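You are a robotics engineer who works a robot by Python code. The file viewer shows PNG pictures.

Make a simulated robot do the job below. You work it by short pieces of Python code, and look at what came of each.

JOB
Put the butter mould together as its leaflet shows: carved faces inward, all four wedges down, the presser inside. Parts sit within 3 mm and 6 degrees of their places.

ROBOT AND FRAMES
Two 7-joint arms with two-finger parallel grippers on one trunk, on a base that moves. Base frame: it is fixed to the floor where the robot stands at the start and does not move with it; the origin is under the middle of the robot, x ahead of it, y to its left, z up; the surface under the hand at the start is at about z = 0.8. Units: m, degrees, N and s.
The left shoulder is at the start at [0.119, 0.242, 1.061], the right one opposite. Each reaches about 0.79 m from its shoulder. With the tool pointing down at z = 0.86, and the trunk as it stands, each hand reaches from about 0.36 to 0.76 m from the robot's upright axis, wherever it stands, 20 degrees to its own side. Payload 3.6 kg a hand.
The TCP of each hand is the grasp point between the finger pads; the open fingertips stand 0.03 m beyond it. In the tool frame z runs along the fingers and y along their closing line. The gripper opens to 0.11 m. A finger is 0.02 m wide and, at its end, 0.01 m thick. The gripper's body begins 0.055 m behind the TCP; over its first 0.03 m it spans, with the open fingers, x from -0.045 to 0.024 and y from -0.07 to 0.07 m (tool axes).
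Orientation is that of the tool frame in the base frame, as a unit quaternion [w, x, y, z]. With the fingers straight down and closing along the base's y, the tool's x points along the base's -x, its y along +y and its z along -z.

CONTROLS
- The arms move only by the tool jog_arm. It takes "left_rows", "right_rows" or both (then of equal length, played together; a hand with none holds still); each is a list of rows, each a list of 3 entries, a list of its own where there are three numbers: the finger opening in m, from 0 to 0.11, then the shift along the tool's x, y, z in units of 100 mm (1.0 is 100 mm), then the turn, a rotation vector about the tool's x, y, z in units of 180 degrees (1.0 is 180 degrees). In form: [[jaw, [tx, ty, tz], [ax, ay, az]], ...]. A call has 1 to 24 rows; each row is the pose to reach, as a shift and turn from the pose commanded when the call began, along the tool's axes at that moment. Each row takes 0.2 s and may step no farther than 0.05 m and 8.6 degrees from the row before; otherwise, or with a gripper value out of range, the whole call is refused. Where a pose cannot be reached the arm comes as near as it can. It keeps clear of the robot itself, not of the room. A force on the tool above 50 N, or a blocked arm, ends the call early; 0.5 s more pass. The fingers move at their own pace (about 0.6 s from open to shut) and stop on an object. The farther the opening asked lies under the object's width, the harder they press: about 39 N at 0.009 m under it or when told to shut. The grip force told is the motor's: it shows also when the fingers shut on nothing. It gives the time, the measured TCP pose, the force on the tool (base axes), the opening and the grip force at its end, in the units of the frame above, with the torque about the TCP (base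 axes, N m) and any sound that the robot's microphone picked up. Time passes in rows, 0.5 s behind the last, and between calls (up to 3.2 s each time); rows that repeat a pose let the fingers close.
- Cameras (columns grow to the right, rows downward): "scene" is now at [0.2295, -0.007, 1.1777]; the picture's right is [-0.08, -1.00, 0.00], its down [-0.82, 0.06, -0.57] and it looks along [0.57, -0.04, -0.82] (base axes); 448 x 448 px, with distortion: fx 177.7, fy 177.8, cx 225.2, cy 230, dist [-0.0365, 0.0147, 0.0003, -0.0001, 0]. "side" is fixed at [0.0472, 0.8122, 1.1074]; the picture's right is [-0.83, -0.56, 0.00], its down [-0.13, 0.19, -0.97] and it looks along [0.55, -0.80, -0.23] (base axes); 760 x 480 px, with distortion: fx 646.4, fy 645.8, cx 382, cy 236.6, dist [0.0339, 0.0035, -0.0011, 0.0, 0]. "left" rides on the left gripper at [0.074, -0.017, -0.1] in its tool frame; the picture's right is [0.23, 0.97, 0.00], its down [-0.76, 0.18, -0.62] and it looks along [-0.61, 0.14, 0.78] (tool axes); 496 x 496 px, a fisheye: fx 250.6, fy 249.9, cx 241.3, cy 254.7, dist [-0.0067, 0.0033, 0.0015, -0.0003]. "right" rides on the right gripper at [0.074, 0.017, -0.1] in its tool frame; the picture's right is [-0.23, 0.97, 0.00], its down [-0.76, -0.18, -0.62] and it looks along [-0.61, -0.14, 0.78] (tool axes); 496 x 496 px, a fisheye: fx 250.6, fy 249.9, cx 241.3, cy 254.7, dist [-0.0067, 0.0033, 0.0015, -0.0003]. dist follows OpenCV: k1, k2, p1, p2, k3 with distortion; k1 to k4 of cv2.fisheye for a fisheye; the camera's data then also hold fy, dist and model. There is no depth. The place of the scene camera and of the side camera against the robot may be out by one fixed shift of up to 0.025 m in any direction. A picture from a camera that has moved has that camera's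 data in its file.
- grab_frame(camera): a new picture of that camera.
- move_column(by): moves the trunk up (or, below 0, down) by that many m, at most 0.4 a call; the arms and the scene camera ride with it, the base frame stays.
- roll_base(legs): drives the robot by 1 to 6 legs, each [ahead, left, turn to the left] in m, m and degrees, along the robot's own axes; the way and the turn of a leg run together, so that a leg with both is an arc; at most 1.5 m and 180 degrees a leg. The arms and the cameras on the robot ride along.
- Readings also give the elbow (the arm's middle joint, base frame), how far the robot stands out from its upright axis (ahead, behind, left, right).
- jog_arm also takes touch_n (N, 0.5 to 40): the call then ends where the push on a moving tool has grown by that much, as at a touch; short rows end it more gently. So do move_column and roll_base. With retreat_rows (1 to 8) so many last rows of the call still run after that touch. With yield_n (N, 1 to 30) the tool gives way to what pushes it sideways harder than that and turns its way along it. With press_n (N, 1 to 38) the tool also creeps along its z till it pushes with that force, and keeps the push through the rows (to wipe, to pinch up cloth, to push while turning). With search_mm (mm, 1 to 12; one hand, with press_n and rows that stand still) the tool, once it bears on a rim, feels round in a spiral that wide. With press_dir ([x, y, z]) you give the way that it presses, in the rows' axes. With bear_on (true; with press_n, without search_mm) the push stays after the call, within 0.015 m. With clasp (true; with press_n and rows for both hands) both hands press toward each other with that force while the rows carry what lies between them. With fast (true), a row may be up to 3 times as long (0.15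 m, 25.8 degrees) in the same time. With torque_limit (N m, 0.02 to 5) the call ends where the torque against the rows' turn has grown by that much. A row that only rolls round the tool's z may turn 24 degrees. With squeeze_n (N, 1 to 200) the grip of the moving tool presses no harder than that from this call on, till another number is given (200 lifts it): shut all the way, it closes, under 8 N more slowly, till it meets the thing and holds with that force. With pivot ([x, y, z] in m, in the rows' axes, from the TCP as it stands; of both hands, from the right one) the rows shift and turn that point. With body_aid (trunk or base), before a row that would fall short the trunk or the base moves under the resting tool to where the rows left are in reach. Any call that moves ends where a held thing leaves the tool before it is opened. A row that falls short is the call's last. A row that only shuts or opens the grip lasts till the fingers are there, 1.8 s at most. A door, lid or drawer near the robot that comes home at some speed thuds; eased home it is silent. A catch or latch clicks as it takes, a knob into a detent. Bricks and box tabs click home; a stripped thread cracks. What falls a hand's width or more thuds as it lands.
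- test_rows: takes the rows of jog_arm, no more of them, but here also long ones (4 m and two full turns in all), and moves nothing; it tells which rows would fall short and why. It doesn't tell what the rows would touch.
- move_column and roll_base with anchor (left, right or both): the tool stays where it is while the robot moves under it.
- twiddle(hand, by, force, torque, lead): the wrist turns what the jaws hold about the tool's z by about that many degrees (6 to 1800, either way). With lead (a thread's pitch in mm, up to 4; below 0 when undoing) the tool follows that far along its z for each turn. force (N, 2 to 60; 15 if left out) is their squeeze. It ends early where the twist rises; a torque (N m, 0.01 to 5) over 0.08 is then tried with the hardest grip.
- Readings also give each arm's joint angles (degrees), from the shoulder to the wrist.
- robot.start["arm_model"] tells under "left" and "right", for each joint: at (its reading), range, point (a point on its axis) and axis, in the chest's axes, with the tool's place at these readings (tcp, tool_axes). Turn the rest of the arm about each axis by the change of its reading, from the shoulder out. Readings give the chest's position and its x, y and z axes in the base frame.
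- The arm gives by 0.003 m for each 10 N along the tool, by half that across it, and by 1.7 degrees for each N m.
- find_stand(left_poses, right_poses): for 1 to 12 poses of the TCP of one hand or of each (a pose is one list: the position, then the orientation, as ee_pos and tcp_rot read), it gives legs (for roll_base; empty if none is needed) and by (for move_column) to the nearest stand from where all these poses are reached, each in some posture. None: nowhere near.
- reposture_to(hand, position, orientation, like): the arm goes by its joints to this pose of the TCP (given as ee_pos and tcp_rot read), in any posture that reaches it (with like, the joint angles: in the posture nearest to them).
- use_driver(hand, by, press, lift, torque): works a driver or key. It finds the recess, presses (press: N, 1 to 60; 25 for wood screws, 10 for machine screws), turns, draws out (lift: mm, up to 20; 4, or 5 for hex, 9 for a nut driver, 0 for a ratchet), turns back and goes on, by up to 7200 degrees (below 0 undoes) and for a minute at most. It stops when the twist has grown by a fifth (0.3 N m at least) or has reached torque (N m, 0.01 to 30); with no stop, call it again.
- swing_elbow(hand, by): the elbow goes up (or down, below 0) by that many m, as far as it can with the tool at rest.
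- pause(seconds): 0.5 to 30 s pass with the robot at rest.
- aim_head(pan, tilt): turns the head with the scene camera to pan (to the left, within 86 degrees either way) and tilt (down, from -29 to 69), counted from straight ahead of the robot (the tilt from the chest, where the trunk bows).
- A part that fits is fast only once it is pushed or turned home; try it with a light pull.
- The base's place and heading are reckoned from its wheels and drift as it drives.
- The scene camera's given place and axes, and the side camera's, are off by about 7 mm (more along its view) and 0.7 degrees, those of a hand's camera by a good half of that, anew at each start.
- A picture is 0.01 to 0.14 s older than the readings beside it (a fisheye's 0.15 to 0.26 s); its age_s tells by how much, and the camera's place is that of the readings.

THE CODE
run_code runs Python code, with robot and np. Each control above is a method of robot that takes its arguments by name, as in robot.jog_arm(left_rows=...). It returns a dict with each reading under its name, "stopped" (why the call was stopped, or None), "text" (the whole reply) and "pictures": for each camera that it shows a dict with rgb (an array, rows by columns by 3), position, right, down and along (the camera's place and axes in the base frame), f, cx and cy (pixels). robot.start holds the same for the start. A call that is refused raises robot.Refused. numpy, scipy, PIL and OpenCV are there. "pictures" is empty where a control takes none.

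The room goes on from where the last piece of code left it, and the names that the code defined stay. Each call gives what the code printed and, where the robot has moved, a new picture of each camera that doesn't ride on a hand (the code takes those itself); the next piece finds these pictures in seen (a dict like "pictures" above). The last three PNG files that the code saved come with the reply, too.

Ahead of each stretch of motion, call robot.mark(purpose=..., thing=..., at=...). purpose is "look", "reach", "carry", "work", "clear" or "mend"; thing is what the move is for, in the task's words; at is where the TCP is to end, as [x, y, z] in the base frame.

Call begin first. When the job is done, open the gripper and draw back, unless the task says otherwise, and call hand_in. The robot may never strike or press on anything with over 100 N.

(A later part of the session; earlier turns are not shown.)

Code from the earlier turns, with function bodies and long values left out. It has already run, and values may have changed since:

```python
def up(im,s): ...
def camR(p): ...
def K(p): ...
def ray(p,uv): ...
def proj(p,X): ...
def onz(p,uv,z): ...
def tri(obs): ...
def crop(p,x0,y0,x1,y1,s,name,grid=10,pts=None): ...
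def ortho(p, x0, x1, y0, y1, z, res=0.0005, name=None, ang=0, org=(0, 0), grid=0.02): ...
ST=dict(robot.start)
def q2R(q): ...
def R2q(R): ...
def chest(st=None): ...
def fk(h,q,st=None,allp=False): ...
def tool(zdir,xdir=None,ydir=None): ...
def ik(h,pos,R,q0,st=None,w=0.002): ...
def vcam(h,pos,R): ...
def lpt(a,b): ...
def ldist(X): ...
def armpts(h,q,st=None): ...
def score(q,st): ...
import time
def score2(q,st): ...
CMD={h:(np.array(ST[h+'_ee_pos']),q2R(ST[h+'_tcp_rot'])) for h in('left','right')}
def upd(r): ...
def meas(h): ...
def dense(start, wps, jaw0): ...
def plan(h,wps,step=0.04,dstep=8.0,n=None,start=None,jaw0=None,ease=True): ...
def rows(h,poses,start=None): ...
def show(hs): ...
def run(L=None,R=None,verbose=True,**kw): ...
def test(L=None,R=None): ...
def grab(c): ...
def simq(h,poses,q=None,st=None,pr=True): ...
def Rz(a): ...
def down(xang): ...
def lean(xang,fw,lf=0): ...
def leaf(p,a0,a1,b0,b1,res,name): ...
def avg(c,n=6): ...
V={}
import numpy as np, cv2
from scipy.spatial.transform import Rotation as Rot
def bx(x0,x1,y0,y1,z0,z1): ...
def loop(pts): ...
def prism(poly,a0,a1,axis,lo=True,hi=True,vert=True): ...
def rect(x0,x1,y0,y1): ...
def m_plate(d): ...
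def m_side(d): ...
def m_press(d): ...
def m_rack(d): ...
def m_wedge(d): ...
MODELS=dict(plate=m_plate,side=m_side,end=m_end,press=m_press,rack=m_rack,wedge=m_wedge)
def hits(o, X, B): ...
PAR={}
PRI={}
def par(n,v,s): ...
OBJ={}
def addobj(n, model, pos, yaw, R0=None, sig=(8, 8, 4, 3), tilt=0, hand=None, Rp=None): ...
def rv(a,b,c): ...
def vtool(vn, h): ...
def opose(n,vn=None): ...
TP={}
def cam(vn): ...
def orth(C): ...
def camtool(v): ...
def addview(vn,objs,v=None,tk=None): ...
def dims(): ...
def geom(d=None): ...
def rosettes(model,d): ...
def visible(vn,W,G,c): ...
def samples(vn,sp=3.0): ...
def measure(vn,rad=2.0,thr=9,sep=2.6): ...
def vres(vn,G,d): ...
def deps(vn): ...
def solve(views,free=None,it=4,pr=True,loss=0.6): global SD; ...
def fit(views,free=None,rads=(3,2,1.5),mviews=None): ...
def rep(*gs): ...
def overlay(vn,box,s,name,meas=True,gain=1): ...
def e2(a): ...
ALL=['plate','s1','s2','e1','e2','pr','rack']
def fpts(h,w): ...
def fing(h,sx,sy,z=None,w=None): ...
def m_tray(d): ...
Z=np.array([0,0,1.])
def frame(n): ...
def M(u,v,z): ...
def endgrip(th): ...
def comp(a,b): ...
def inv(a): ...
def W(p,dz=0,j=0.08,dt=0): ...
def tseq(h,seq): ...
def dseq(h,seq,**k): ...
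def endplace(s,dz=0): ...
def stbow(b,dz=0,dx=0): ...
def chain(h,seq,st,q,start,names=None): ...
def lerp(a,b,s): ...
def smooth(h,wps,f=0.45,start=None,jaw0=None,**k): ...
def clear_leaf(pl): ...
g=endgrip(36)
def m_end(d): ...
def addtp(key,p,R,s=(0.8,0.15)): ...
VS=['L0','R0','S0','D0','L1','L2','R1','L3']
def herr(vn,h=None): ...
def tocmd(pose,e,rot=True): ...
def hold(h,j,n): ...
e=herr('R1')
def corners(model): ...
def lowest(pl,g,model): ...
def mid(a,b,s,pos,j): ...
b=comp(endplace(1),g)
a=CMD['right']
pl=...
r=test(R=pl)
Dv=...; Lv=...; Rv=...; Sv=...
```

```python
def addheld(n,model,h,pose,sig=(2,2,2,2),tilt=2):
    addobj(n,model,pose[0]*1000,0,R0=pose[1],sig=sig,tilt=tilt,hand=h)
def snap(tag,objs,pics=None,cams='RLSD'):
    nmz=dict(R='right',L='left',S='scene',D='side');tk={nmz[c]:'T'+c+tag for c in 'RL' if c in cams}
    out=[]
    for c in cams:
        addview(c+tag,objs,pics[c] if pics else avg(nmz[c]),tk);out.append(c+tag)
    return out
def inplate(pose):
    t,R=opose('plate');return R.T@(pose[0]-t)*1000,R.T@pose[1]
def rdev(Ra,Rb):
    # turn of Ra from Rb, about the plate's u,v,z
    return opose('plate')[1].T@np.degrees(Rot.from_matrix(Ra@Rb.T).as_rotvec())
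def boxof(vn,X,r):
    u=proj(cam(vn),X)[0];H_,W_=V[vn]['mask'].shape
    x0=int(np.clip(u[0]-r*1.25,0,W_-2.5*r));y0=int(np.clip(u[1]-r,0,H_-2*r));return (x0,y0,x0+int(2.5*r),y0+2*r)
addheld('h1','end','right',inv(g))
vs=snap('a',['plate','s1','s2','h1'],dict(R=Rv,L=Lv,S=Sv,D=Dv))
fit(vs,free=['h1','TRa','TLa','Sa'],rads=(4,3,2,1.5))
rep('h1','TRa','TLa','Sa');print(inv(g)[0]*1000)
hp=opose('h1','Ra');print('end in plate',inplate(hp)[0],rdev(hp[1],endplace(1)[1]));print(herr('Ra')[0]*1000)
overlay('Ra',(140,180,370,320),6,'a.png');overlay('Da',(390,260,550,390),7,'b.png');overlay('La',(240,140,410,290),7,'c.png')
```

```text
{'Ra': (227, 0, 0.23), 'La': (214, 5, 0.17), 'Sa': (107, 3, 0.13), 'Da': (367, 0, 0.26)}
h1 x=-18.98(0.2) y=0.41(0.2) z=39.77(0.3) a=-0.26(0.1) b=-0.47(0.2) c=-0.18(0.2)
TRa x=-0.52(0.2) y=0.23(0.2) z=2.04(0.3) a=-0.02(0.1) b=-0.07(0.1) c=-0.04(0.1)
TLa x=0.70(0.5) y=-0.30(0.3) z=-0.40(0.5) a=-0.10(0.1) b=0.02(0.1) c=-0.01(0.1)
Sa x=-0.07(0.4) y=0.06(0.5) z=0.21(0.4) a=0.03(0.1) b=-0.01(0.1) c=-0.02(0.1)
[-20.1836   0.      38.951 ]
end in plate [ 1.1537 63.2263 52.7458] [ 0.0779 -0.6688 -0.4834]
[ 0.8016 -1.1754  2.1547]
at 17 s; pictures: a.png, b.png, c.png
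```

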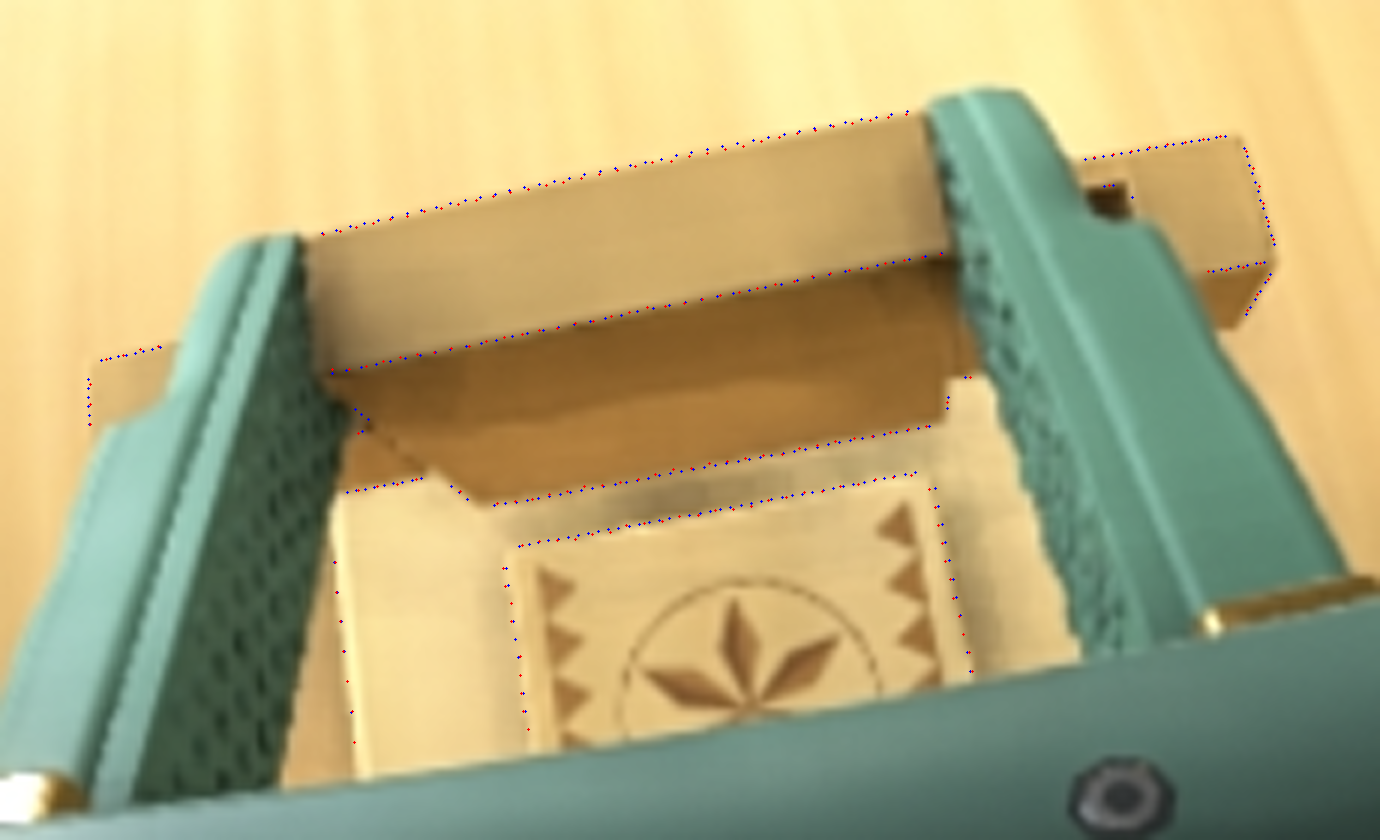

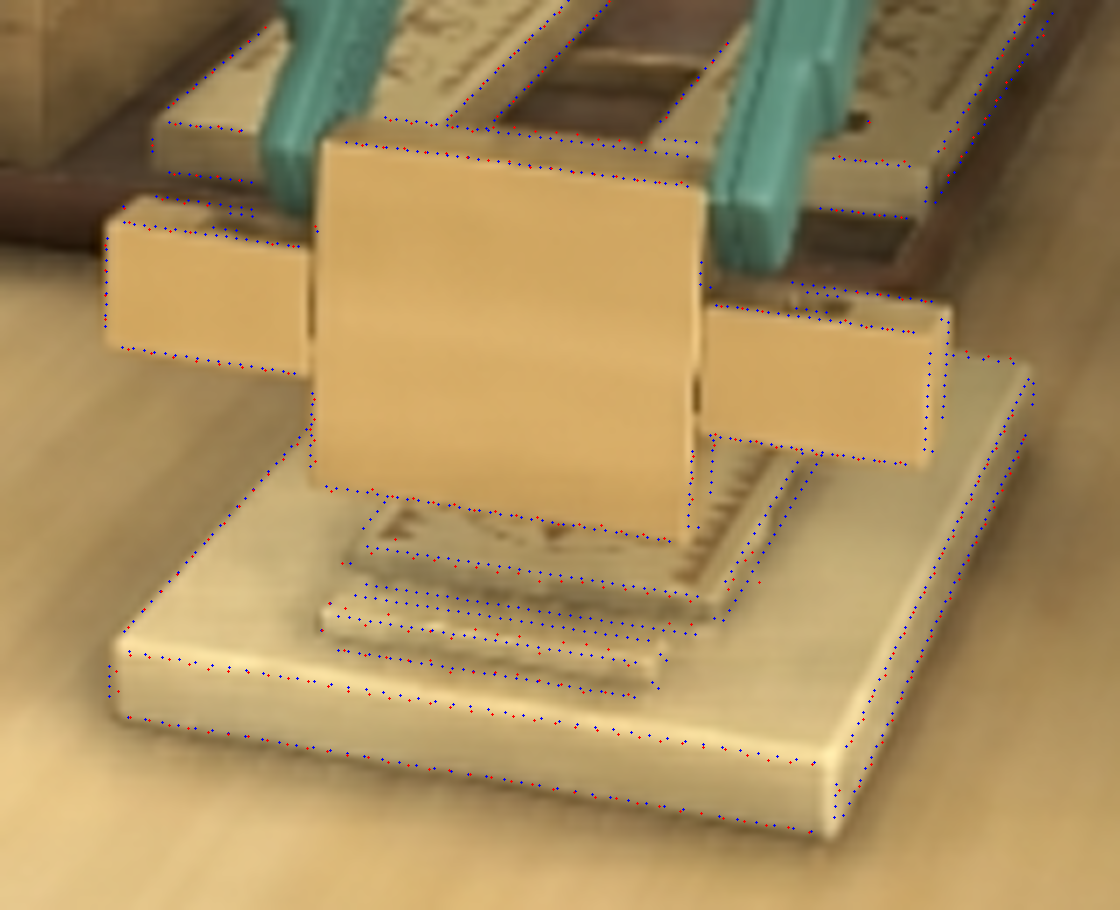

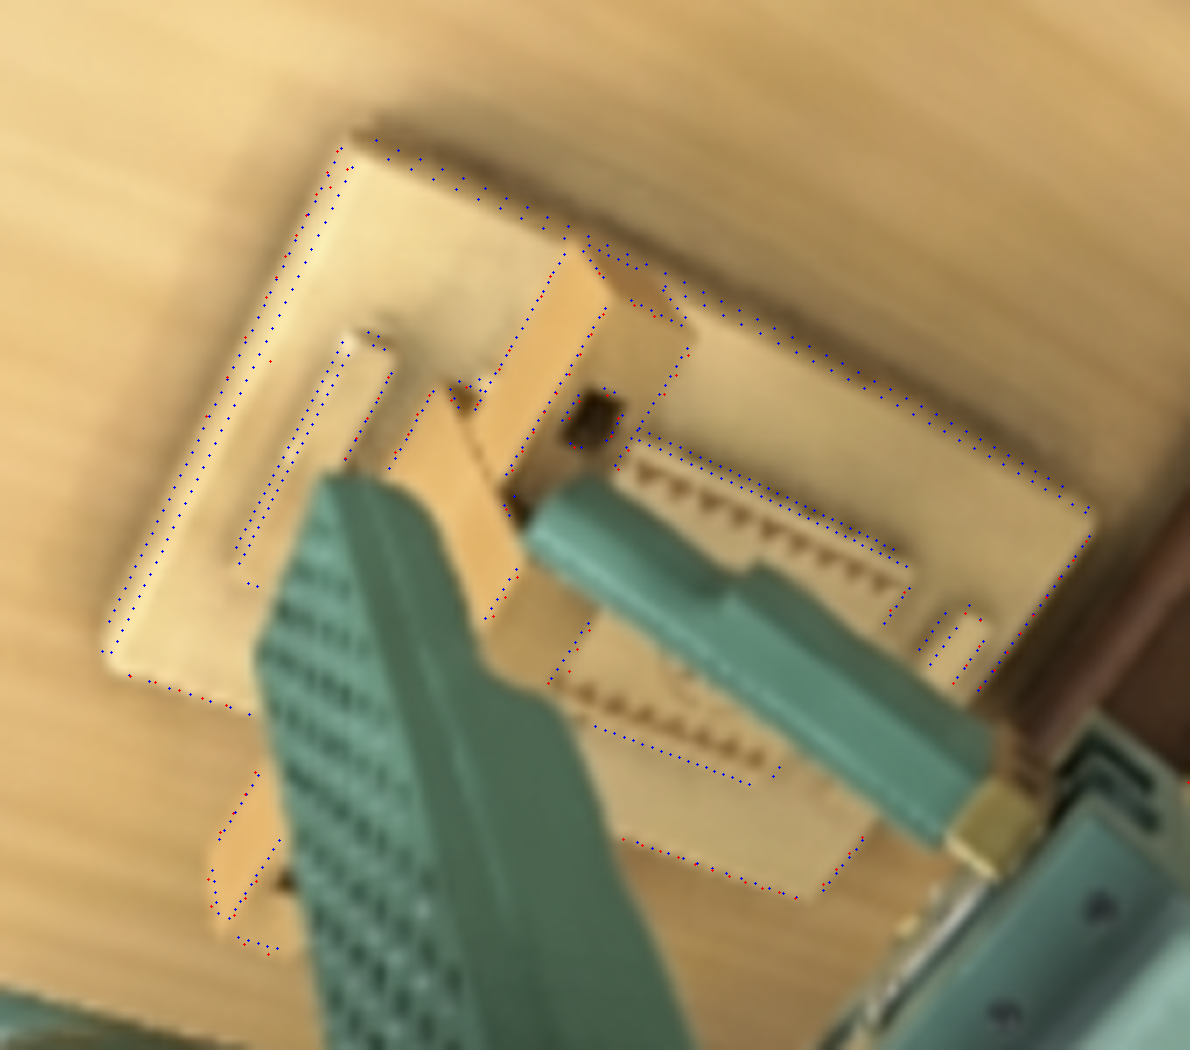

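```python
t0=time.time()
VS+=vs;fit(VS,rads=(1.5,))
rep('D','plate','s1','s2','e2','h1','left','right','TRa');print(time.time()-t0)
pc,U,Vv=frame('plate')
hp=opose('h1','Ra');print('end in plate',inplate(hp)[0],rdev(hp[1],endplace(1)[1]))
def cmdfor(held,vn,target,h=None):
    # commanded tool pose that brings the held thing to target, from the fit in view vn
    h=h or OBJ[held]['hand'];tp=comp(target,inv(opose(held)));return tocmd(tp,herr(vn,h))
eh=PAR['D.eH']/2-30
p1=cmdfor('h1','Ra',endplace(1,eh+9));p2=cmdfor('h1','Ra',endplace(1,eh-1.5))
pl=plan('right',[W(p1,0,.05)],step=0.015)+plan('right',[W(p2,0,.05)],step=0.004,start=p1,ease=False)
robot.mark(purpose='carry',thing='first end board',at=p2[0].tolist())
r=run(R=pl,touch_n=3)
print('short of aim',(meas('right')[0]-p2[0])*1000)
vs=snap('b',['plate','s1','s2','h1'])
fit(vs,free=['TRb','TLb','Sb'],rads=(3,2,1.5))
hp=opose('h1','Rb');print('end in plate',inplate(hp)[0],rdev(hp[1],endplace(1)[1]))
overlay('Rb',(140,180,370,320),6,'a.png');overlay('Db',(390,260,550,390),7,'b.png')
```

```text
{'L0': (484, 8, 0.15), 'R0': (509, 6, 0.15), 'S0': (338, 8, 0.13), 'D0': (515, 8, 0.2), 'L1': (64, 0, 0.13), 'L2': (43, 0, 0.09), 'R1': (645, 6, 0.19), 'L3': (253, 7, 0.16), 'Ra': (227, 0, 0.16), 'La': (213, 5, 0.15), 'Sa': (107, 3, 0.11), 'Da': (367, 0, 0.22)}
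D pL=188.74(0.4) pW=118.15(0.3) pH=11.28(0.2) cL=107.16(0.4) cW=61.69(0.2) cH=6.82(0.2) r0=72.23(0.3) r1=81.10(0.2) rW=54.59(0.9) rH=6.01(0.2) sL=183.62(0.3) sH=59.41(0.2) sT=11.27(0.1) mC=62.99(0.2) mW=17.81(0.3) mH=23.84(0.4) eW=62.75(0.3) eH=59.16(0.2) eT=15.08(0.1) tL=135.05(0.4) tH=21.79(0.2) qL=107.52(0.8) qW=61.13(0.6) qH=14.23(0.5) kL=148.23(1.1) kW=37.61(0.4) kH=31.50(0.6) kw=11.21(0.4) kh=6.86(0.7) wW=18.00(3.0) wT=8.00(3.0) wH=35.00(3.0) pR=25.48(0.1) sR=34.01(0.1) yL=405.00(5.0) yW=275.00(5.0) yH=13.00(2.0) yT=4.00(2.0) g0=42.97(0.4) g1=53.23(0.4) gW=8.12(0.4)
plate x=379.41(0.4) y=136.07(0.4) z=814.58(0.7) a=12.63(0.1)
s1 x=444.31(0.5) y=-125.22(0.5) z=819.43(0.6) a=12.61(0.1)
s2 x=538.53(0.5) y=-76.42(0.4) z=819.33(0.6) a=12.63(0.1)
e2 x=589.85(0.7) y=-259.17(0.6) z=821.14(0.7) a=16.38(0.2)
h1 x=-18.72(0.4) y=0.39(0.3) z=39.70(0.7) a=-0.28(0.2) b=-0.49(0.2) c=-0.21(0.2)
left x=-4.73(0.4) y=-2.07(0.3) z=1.63(0.7) a=0.10(0.1) b=-0.07(0.1) c=0.02(0.1)
right x=2.29(0.4) y=-1.88(0.4) z=-1.20(0.7) a=-0.48(0.1) b=0.03(0.1) c=0.00(0.1)
TRa x=-0.61(0.5) y=0.10(0.5) z=1.36(0.5) a=-0.01(0.1) b=-0.02(0.1) c=-0.02(0.1)
8.673177719116211
end in plate [ 1.1848 63.157  52.9209] [ 0.0755 -0.6575 -0.4811]
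STOPPED stopped in row 4 (right hand): the force on the tool changed by as much as was asked; the commanded pose now lies on the row's line, as far along as the tool got
t 18.8 ["right joints allow a turn about the tool's z of: [230.0, -160.0]", "stopped in row 4 (right hand): the force on the tool changed by as much as was asked; the commanded pose now lies on the row's line, as far along as the tool got"] chest [0.1006, 0.0005, 1.0656]
right pos [0.3694 0.1781 0.8847] err mm [0. 0. 0.] rot err [0. 0. 0.] F [-0.5, -1.0, -0.2] T [-0.07, -0.05, -0.04] w 0.0625 g 38.6 q [80.9, 7.3, -78.3, 108.3, -120.0, 60.5, -25.1]
short of aim [-0.2158 -0.0175  5.1093]
{'Rb': (172, 0, 0.25), 'Lb': (214, 6, 0.14), 'Sb': (82, 3, 0.18), 'Db': (324, 0, 0.22)}
end in plate [-0.7299 63.5971 32.2509] [-0.3656  0.0821  0.1243]
at 19 s; pictures: scene, side, a.png, b.png
```

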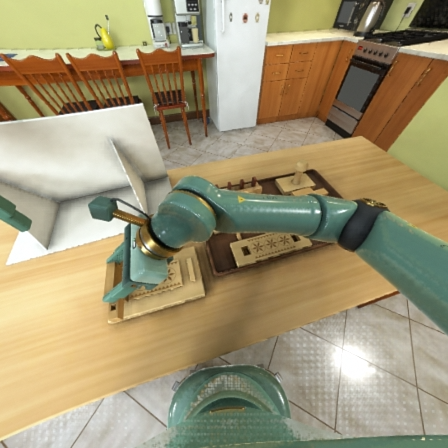

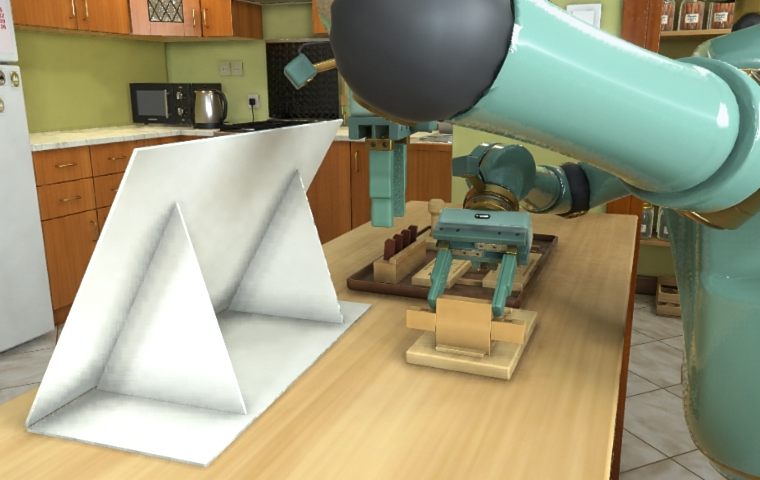

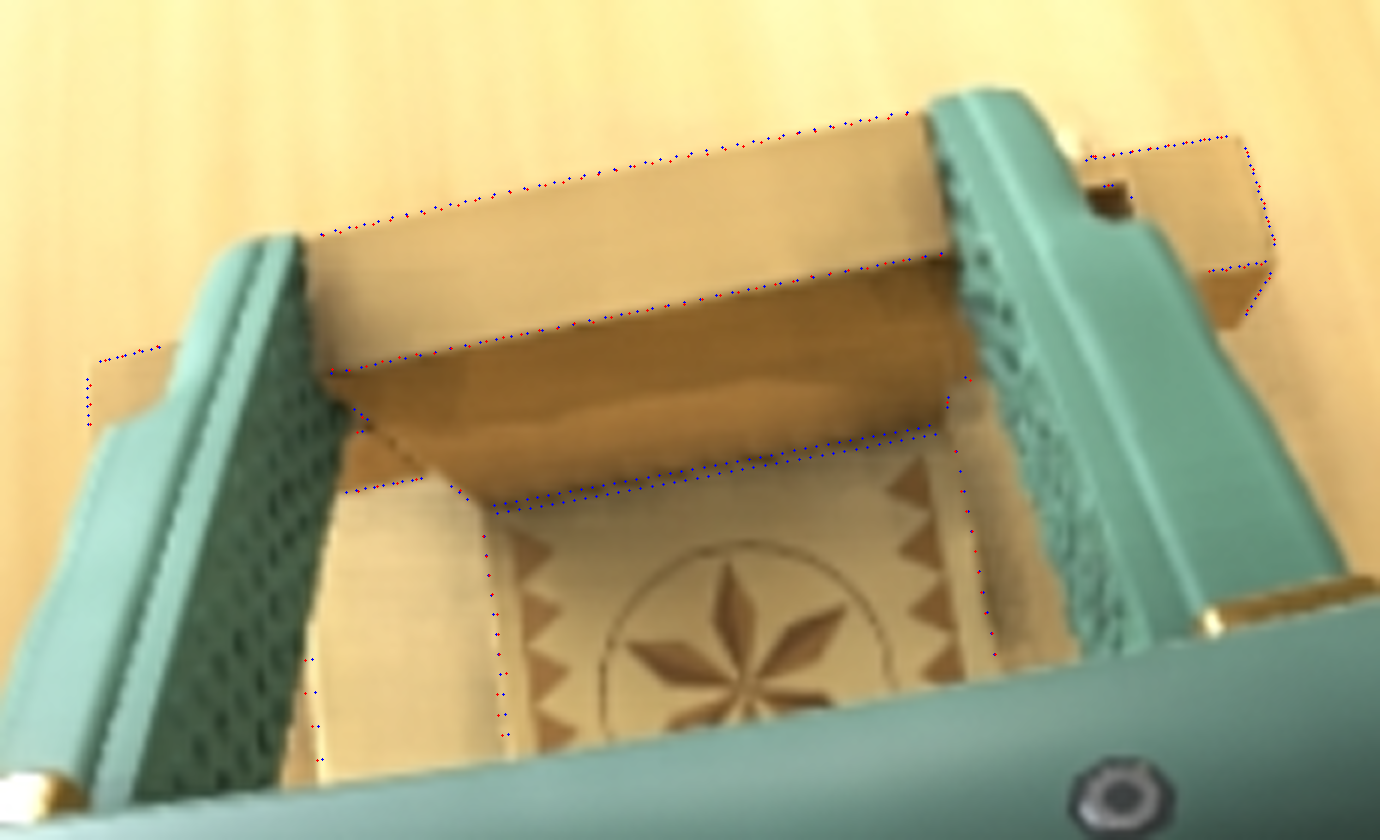

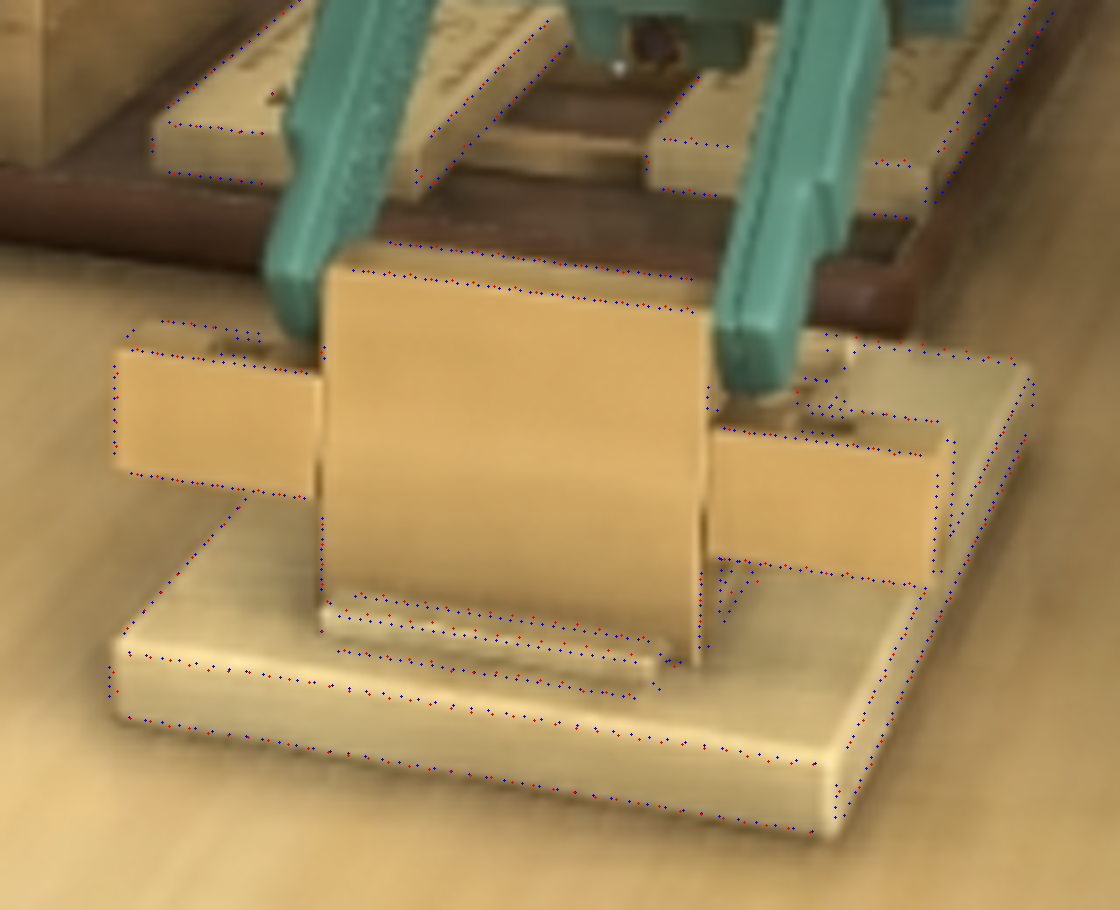

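```python
p2=cmdfor('h1','Rb',endplace(1,eh-1.2))
print((p2[0]-CMD['right'][0])*1000)
pl=plan('right',[W(p2,0,.05)],step=0.002,ease=False)
r=run(R=pl,touch_n=5)
vs=snap('c',['plate','s1','s2','h1'])
fit(vs,free=['TRc','TLc','Sc'],rads=(3,2,1.5))
hp=opose('h1','Rc');print('end in plate',inplate(hp)[0],rdev(hp[1],endplace(1)[1]))
overlay('Dc',(390,260,550,390),7,'b.png')
```

```text
[ 0.7979 -0.6849 -4.0046]
STOPPED stopped in row 3 (right hand): the force on the tool changed by as much as was asked; the commanded pose now lies on the row's line, as far along as the tool got
t 20.1 ["right joints allow a turn about the tool's z of: [230.0, -160.0]", "stopped in row 3 (right hand): the force on the tool changed by as much as was asked; the commanded pose now lies on the row's line, as far along as the tool got"] chest [0.1005, 0.0005, 1.0657]
right pos [0.3703 0.1781 0.8841] err mm [0. 0. 0.] rot err [0. 0. 0.] F [-0.4, -0.1, 2.0] T [0.0, 0.02, 0.01] w 0.0625 g 39.3 q [80.4, 7.6, -78.0, 108.3, -119.4, 59.9, -26.0]
{'Rc': (168, 0, 0.24), 'Lc': (212, 6, 0.16), 'Sc': (81, 3, 0.19), 'Dc': (327, 0, 0.22)}
end in plate [-0.2804 63.3269 32.3071] [0.3192 0.071  0.2366]
at 20 s; pictures: scene, side, b.png
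```

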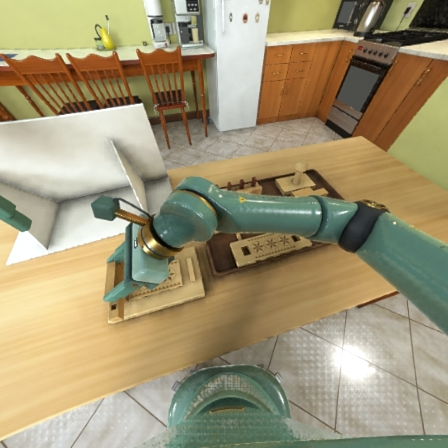

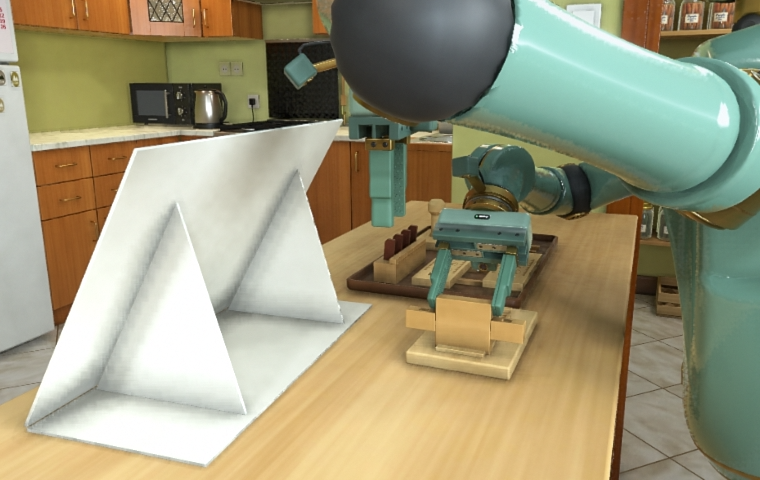

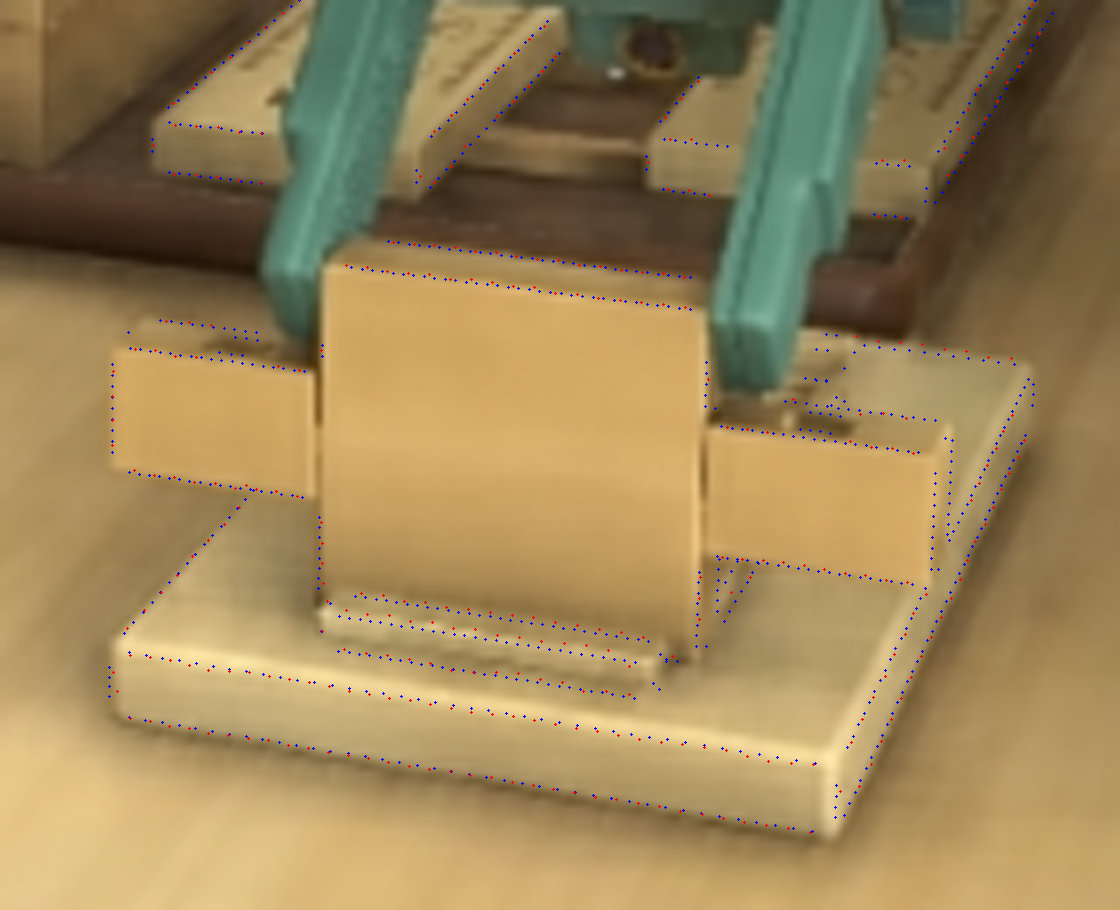

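```python
crop(V['Dc'],400,325,520,385,11,'a.png');crop(V['D0'],400,325,520,385,11,'b.png');crop(V['Lc'],250,150,350,250,10,'c.png')
```

```text
at 20 s; pictures: a.png, b.png, c.png
```

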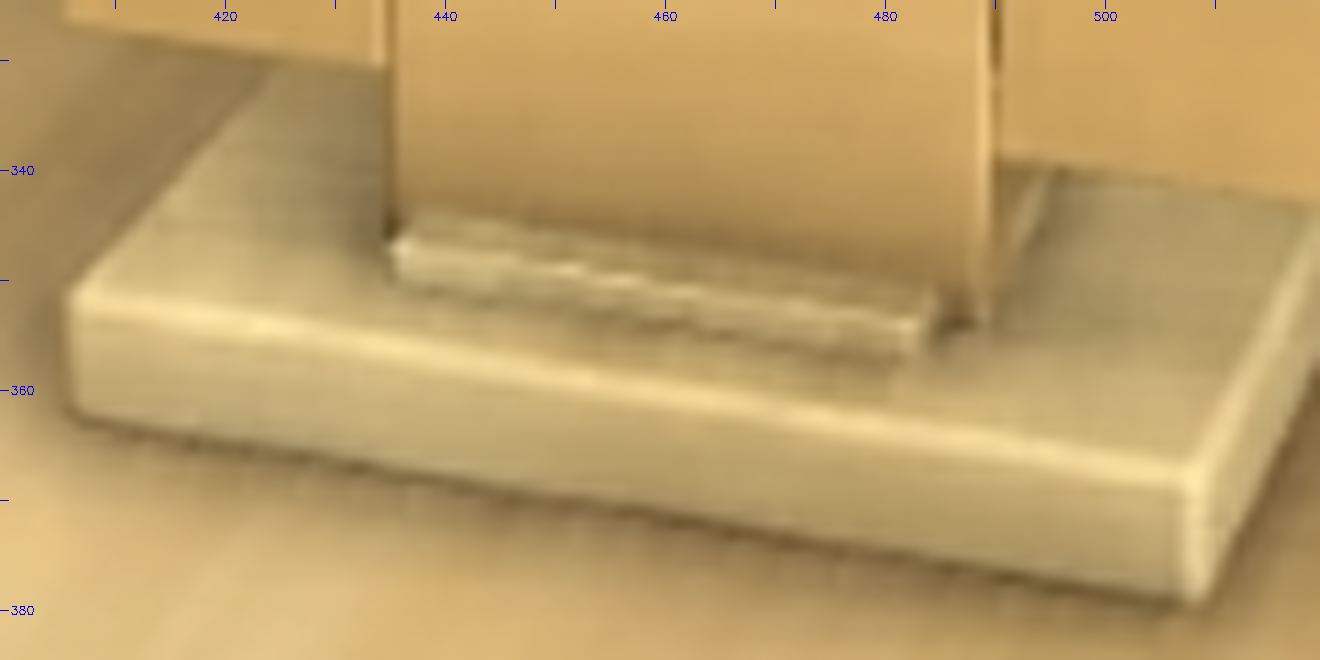

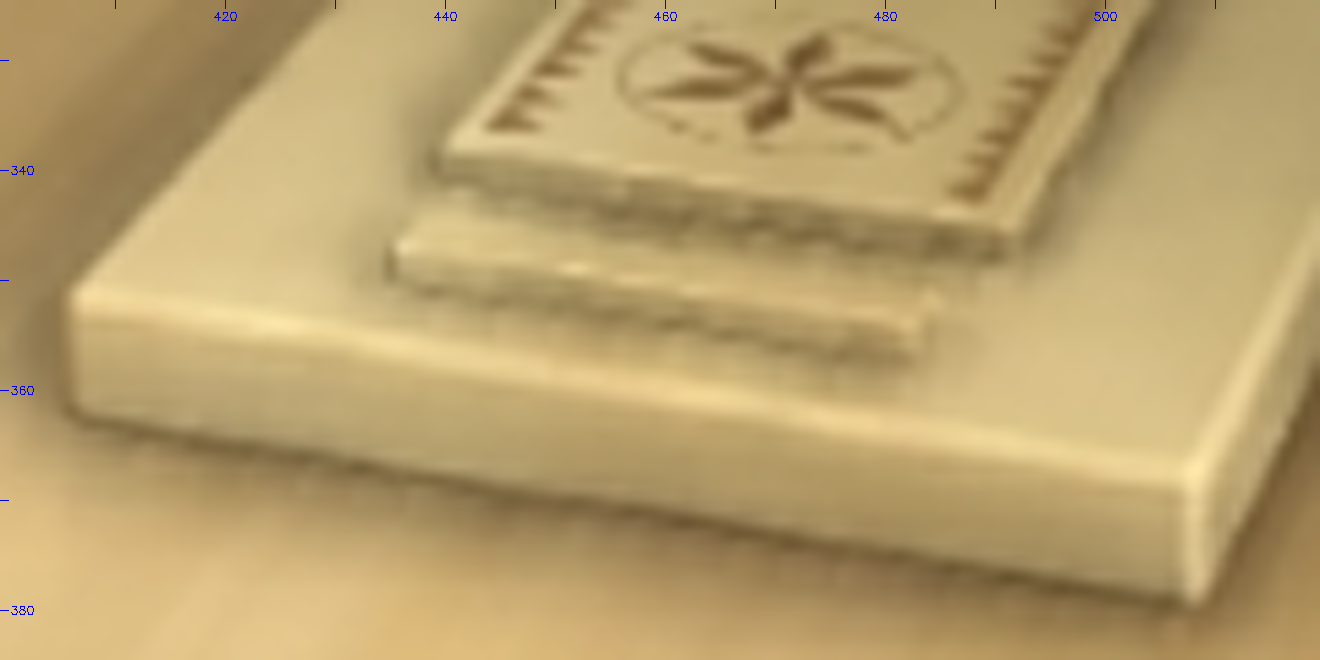

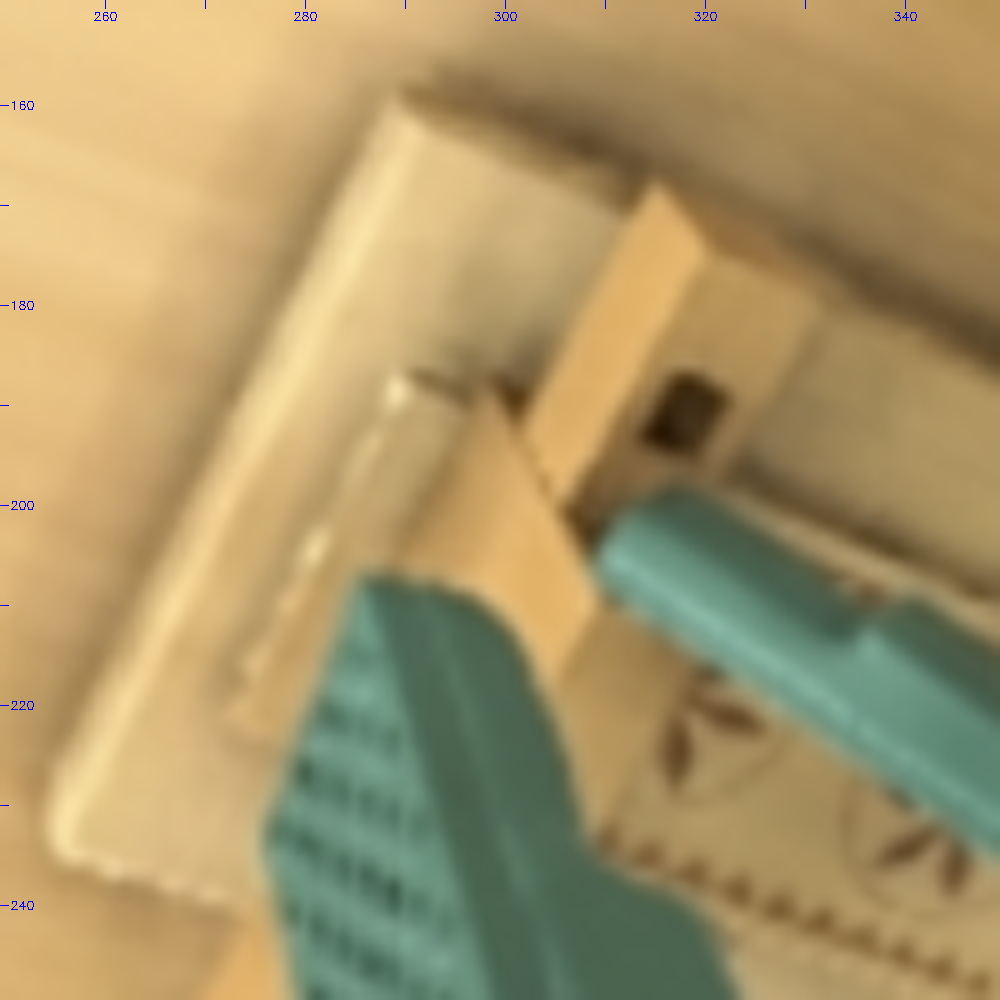

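```python
ZE=32.35
def endplace(s,dz=0):
    R=np.array([-Z,np.cross(-Vv,-Z),-Vv]).T
    return M(0,s*63,ZE+dz),R
def freeze(n,held,vn,sig=(1.5,1.5,0.3,1),tilt=0,upright=None):
    t,R=opose(held,vn);addobj(n,OBJ[held]['model'],t*1000,0,R0=R if upright is None else upright,sig=sig,tilt=tilt)
freeze('E1','h1','Rc',upright=endplace(1)[1],tilt=0.3)
b=CMD['right'];a=comp(opose('e2'),g)
out=hold('right',0.08,2)+plan('right',[W(b,0.03,0.085,0.015)],step=0.02,jaw0=0.08,ease=False)
robot.mark(purpose='clear',thing='first end board',at=out[-1][0].tolist())
st0=out[-1][:2]
pl=smooth('right',[mid(b,a,0.12,[0.40,0.11,0.96],.085),mid(b,a,0.7,[0.52,-0.17,0.97],.085),W(a,0.09,0.085),W(a,0.04,0.085)],step=0.04,dstep=8,start=st0,jaw0=0.085)
simq('right',out+pl);r=test(R=out+pl)
if 'every row' in r['text']:
    run(R=out,verbose=False)
    robot.mark(purpose='reach',thing='second end board',at=a[0].tolist())
    run(R=pl)
    vs=snap('d',['plate','s1','s2','e2','E1','pr','rack'])
    V['Rd']['skip']=['rack'];V['Ld']['skip']=['e2','pr']
    fit(vs,free=['TRd','TLd','Sd','E1'],rads=(4,3,2,1.5));rep('E1','TRd')
    print('E1',inplate(opose('E1'))[0],rdev(opose('E1')[1],endplace(1)[1]))
    overlay('Rd',(140,100,400,270),5,'a.png',gain=1.2);overlay('Dd',(390,260,550,390),7,'b.png')
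```

```text
right n 23 end q [ 110.   69. -100.  124. -137.   68. -150.] min [  80.    8. -100.  108. -137.   60. -153.] max [ 119.   69.  -73.  124. -101.   93.  -25.] err [0. 0.]
every row is in reach
t 25.7 ["right joints allow a turn about the tool's z of: [360.0, -40.0]"] chest [0.1006, 0.0004, 1.0657]
right pos [ 0.5506 -0.2715  0.8827] err mm [-1.6 -1.3  1.9] rot err [-0.4  0.1 -0.1] F [-0.7, -0.4, 0.4] T [0.01, -0.02, -0.01] w 0.0844 g 0.0 q [110.4, 68.8, -99.8, 124.8, -137.0, 68.5, -150.6]
{'Rd': (554, 3, 0.21), 'Ld': (297, 7, 0.17), 'Sd': (307, 8, 0.16), 'Dd': (545, 6, 0.19)}
E1 x=365.32(0.2) y=197.78(0.2) z=846.76(0.1) a=0.29(0.3) b=-0.01(0.3) c=0.02(0.2)
TRd x=-0.17(0.1) y=-0.48(0.1) z=3.27(0.1) a=0.01(0.0) b=0.06(0.1) c=0.07(0.0)
E1 [-0.2637 63.2972 32.176 ] [-0.002   0.0216  0.2868]
at 26 s; pictures: scene, side, a.png, b.png
```

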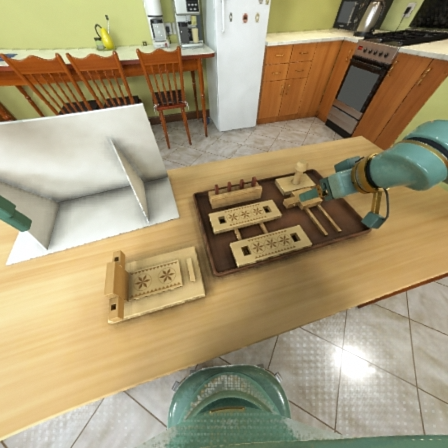

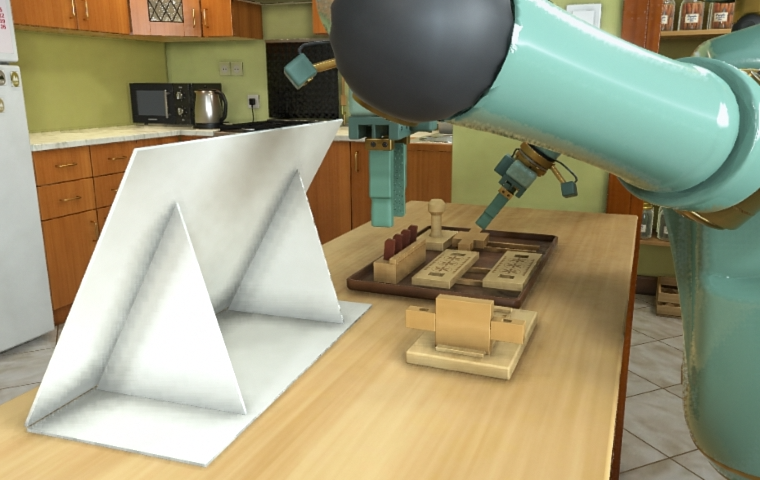

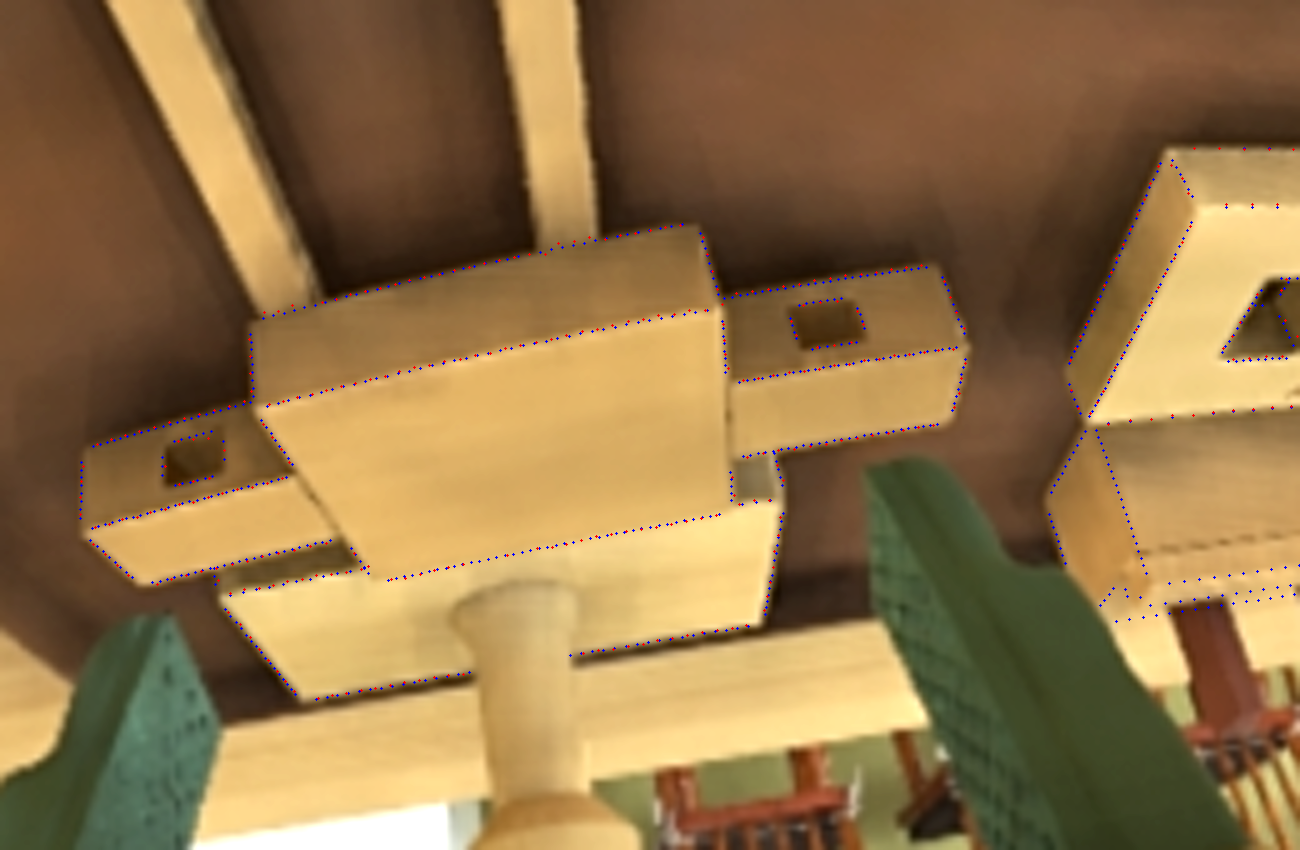

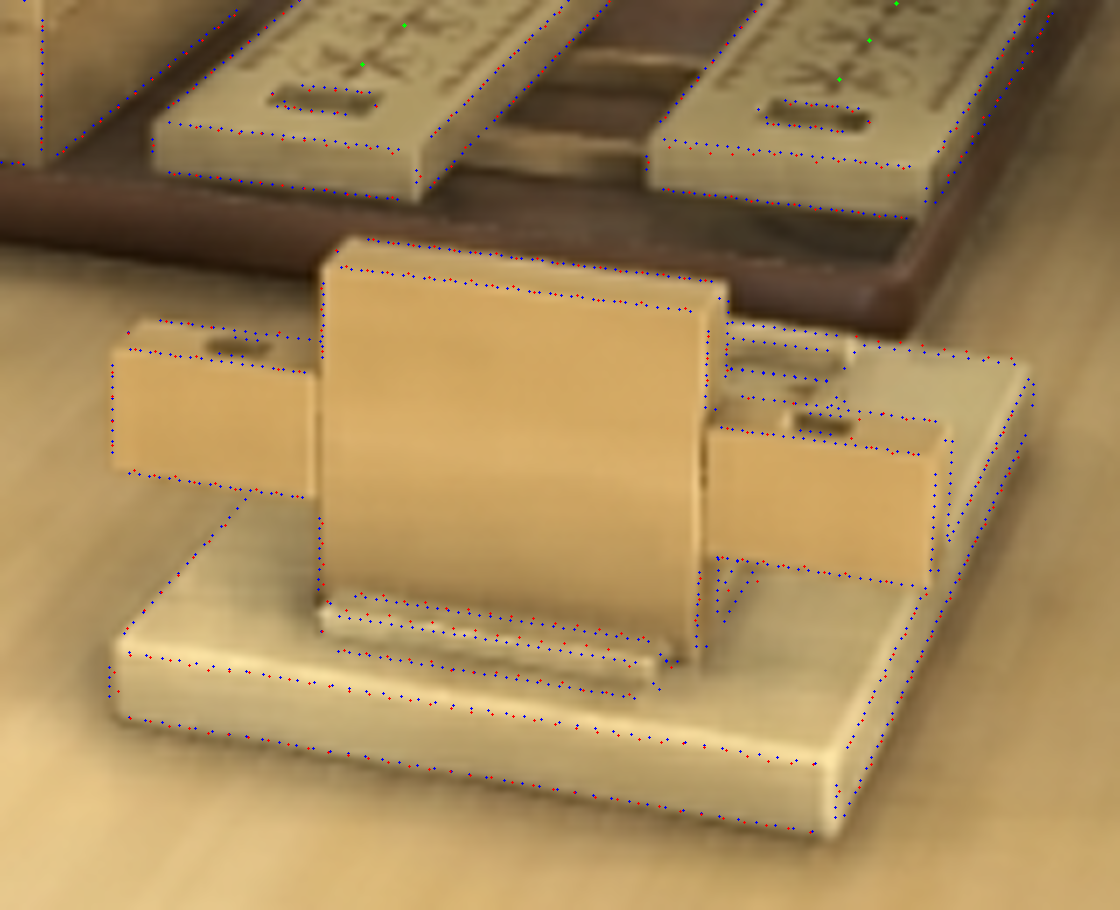

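```python
e=herr('Rd');print(e[0])
a=tocmd(comp(opose('e2'),g),e)
pl=plan('right',[W(a,0,0.078)],step=0.018)+[(a[0],a[1],0.05)]*3
robot.mark(purpose='reach',thing='second end board',at=a[0].tolist())
run(R=pl)
if 0.059<ST['right_width']<0.065:
    gh=inv(opose('h1'));b=tocmd(comp(endplace(-1),gh),e)
    pl=smooth('right',[mid(a,b,0.0,a[0]+[-0.005,0,0.06],.05),mid(a,b,0.4,[0.50,-0.16,0.98],.05),mid(a,b,0.93,[0.41,0.03,0.965],.05),W(b,0.05,.05),W(b,0.015,.05)],step=0.04,dstep=8)
    print(lowest(pl,gh,'end'));r=test(R=pl)
    if 'every row' in r['text']:
        robot.mark(purpose='carry',thing='second end board',at=b[0].tolist())
        run(R=pl)
        addheld('h2','end','right',opose('h1'))
        vs=snap('e',['plate','s1','s2','E1','h2'])
        fit(vs,free=['h2','TRe','TLe','Se'],rads=(4,3,2,1.5));rep('h2','TRe')
        hp=opose('h2','Re');print('end in plate',inplate(hp)[0],rdev(hp[1],endplace(1)[1]))
        overlay('Re',(120,60,390,320),4,'a.png');overlay('Le',(240,140,430,300),6,'b.png')
```

```text
[-0.0019 -0.001   0.0061]
t 27.8 ["right joints allow a turn about the tool's z of: [350.0, -50.0]"] chest [0.1007, 0.0004, 1.0657]
right pos [ 0.5539 -0.2685  0.8363] err mm [-0.2  0.7  1.6] rot err [-0.2  0.1  0. ] F [0.2, 0.5, 0.3] T [-0.03, 0.05, 0.02] w 0.0626 g 38.9 q [103.6, 67.6, -101.4, 122.7, -143.2, 62.3, -145.2]
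[0.828, 0.859, 0.871, 0.878, 0.885, 0.89, 0.894, 0.896, 0.897, 0.897, 0.895, 0.893, 0.891, 0.89, 0.888, 0.886, 0.875, 0.841, 0.826]
every row is in reach
STOPPED stopped in row 7 (right hand): the held thing left the tool; the commanded pose is now the measured one
t 29.6 ["right joints allow a turn about the tool's z of: [340.0, -40.0]", 'stopped in row 7 (right hand): the held thing left the tool; the commanded pose is now the measured one'] chest [0.099, 0.0001, 1.0685]
right pos [ 0.519  -0.2033  0.9485] err mm [0. 0. 0.] rot err [0. 0. 0.] F [-0.3, 0.5, -0.2] T [-0.03, -0.01, -0.03] w 0.0503 g 0.0 q [117.2, 57.6, -91.6, 121.5, -118.4, 88.2, -135.2]
{'Re': (332, 5, 0.18), 'Le': (252, 7, 0.17), 'Se': (194, 8, 0.17), 'De': (447, 6, 0.2)}
h2 x=-17.68(0.6) y=0.18(0.4) z=38.86(0.9) a=-2.19(0.8) b=0.29(1.3) c=0.85(0.6)
TRe x=-1.46(0.2) y=0.57(0.2) z=-0.80(0.2) a=0.04(0.1) b=0.43(0.1) c=-0.44(0.0)
end in plate [  91.0733 -361.5311  103.1513] [-51.3592 -55.9814  57.2015]
at 30 s; pictures: scene, side, a.png, b.png
```

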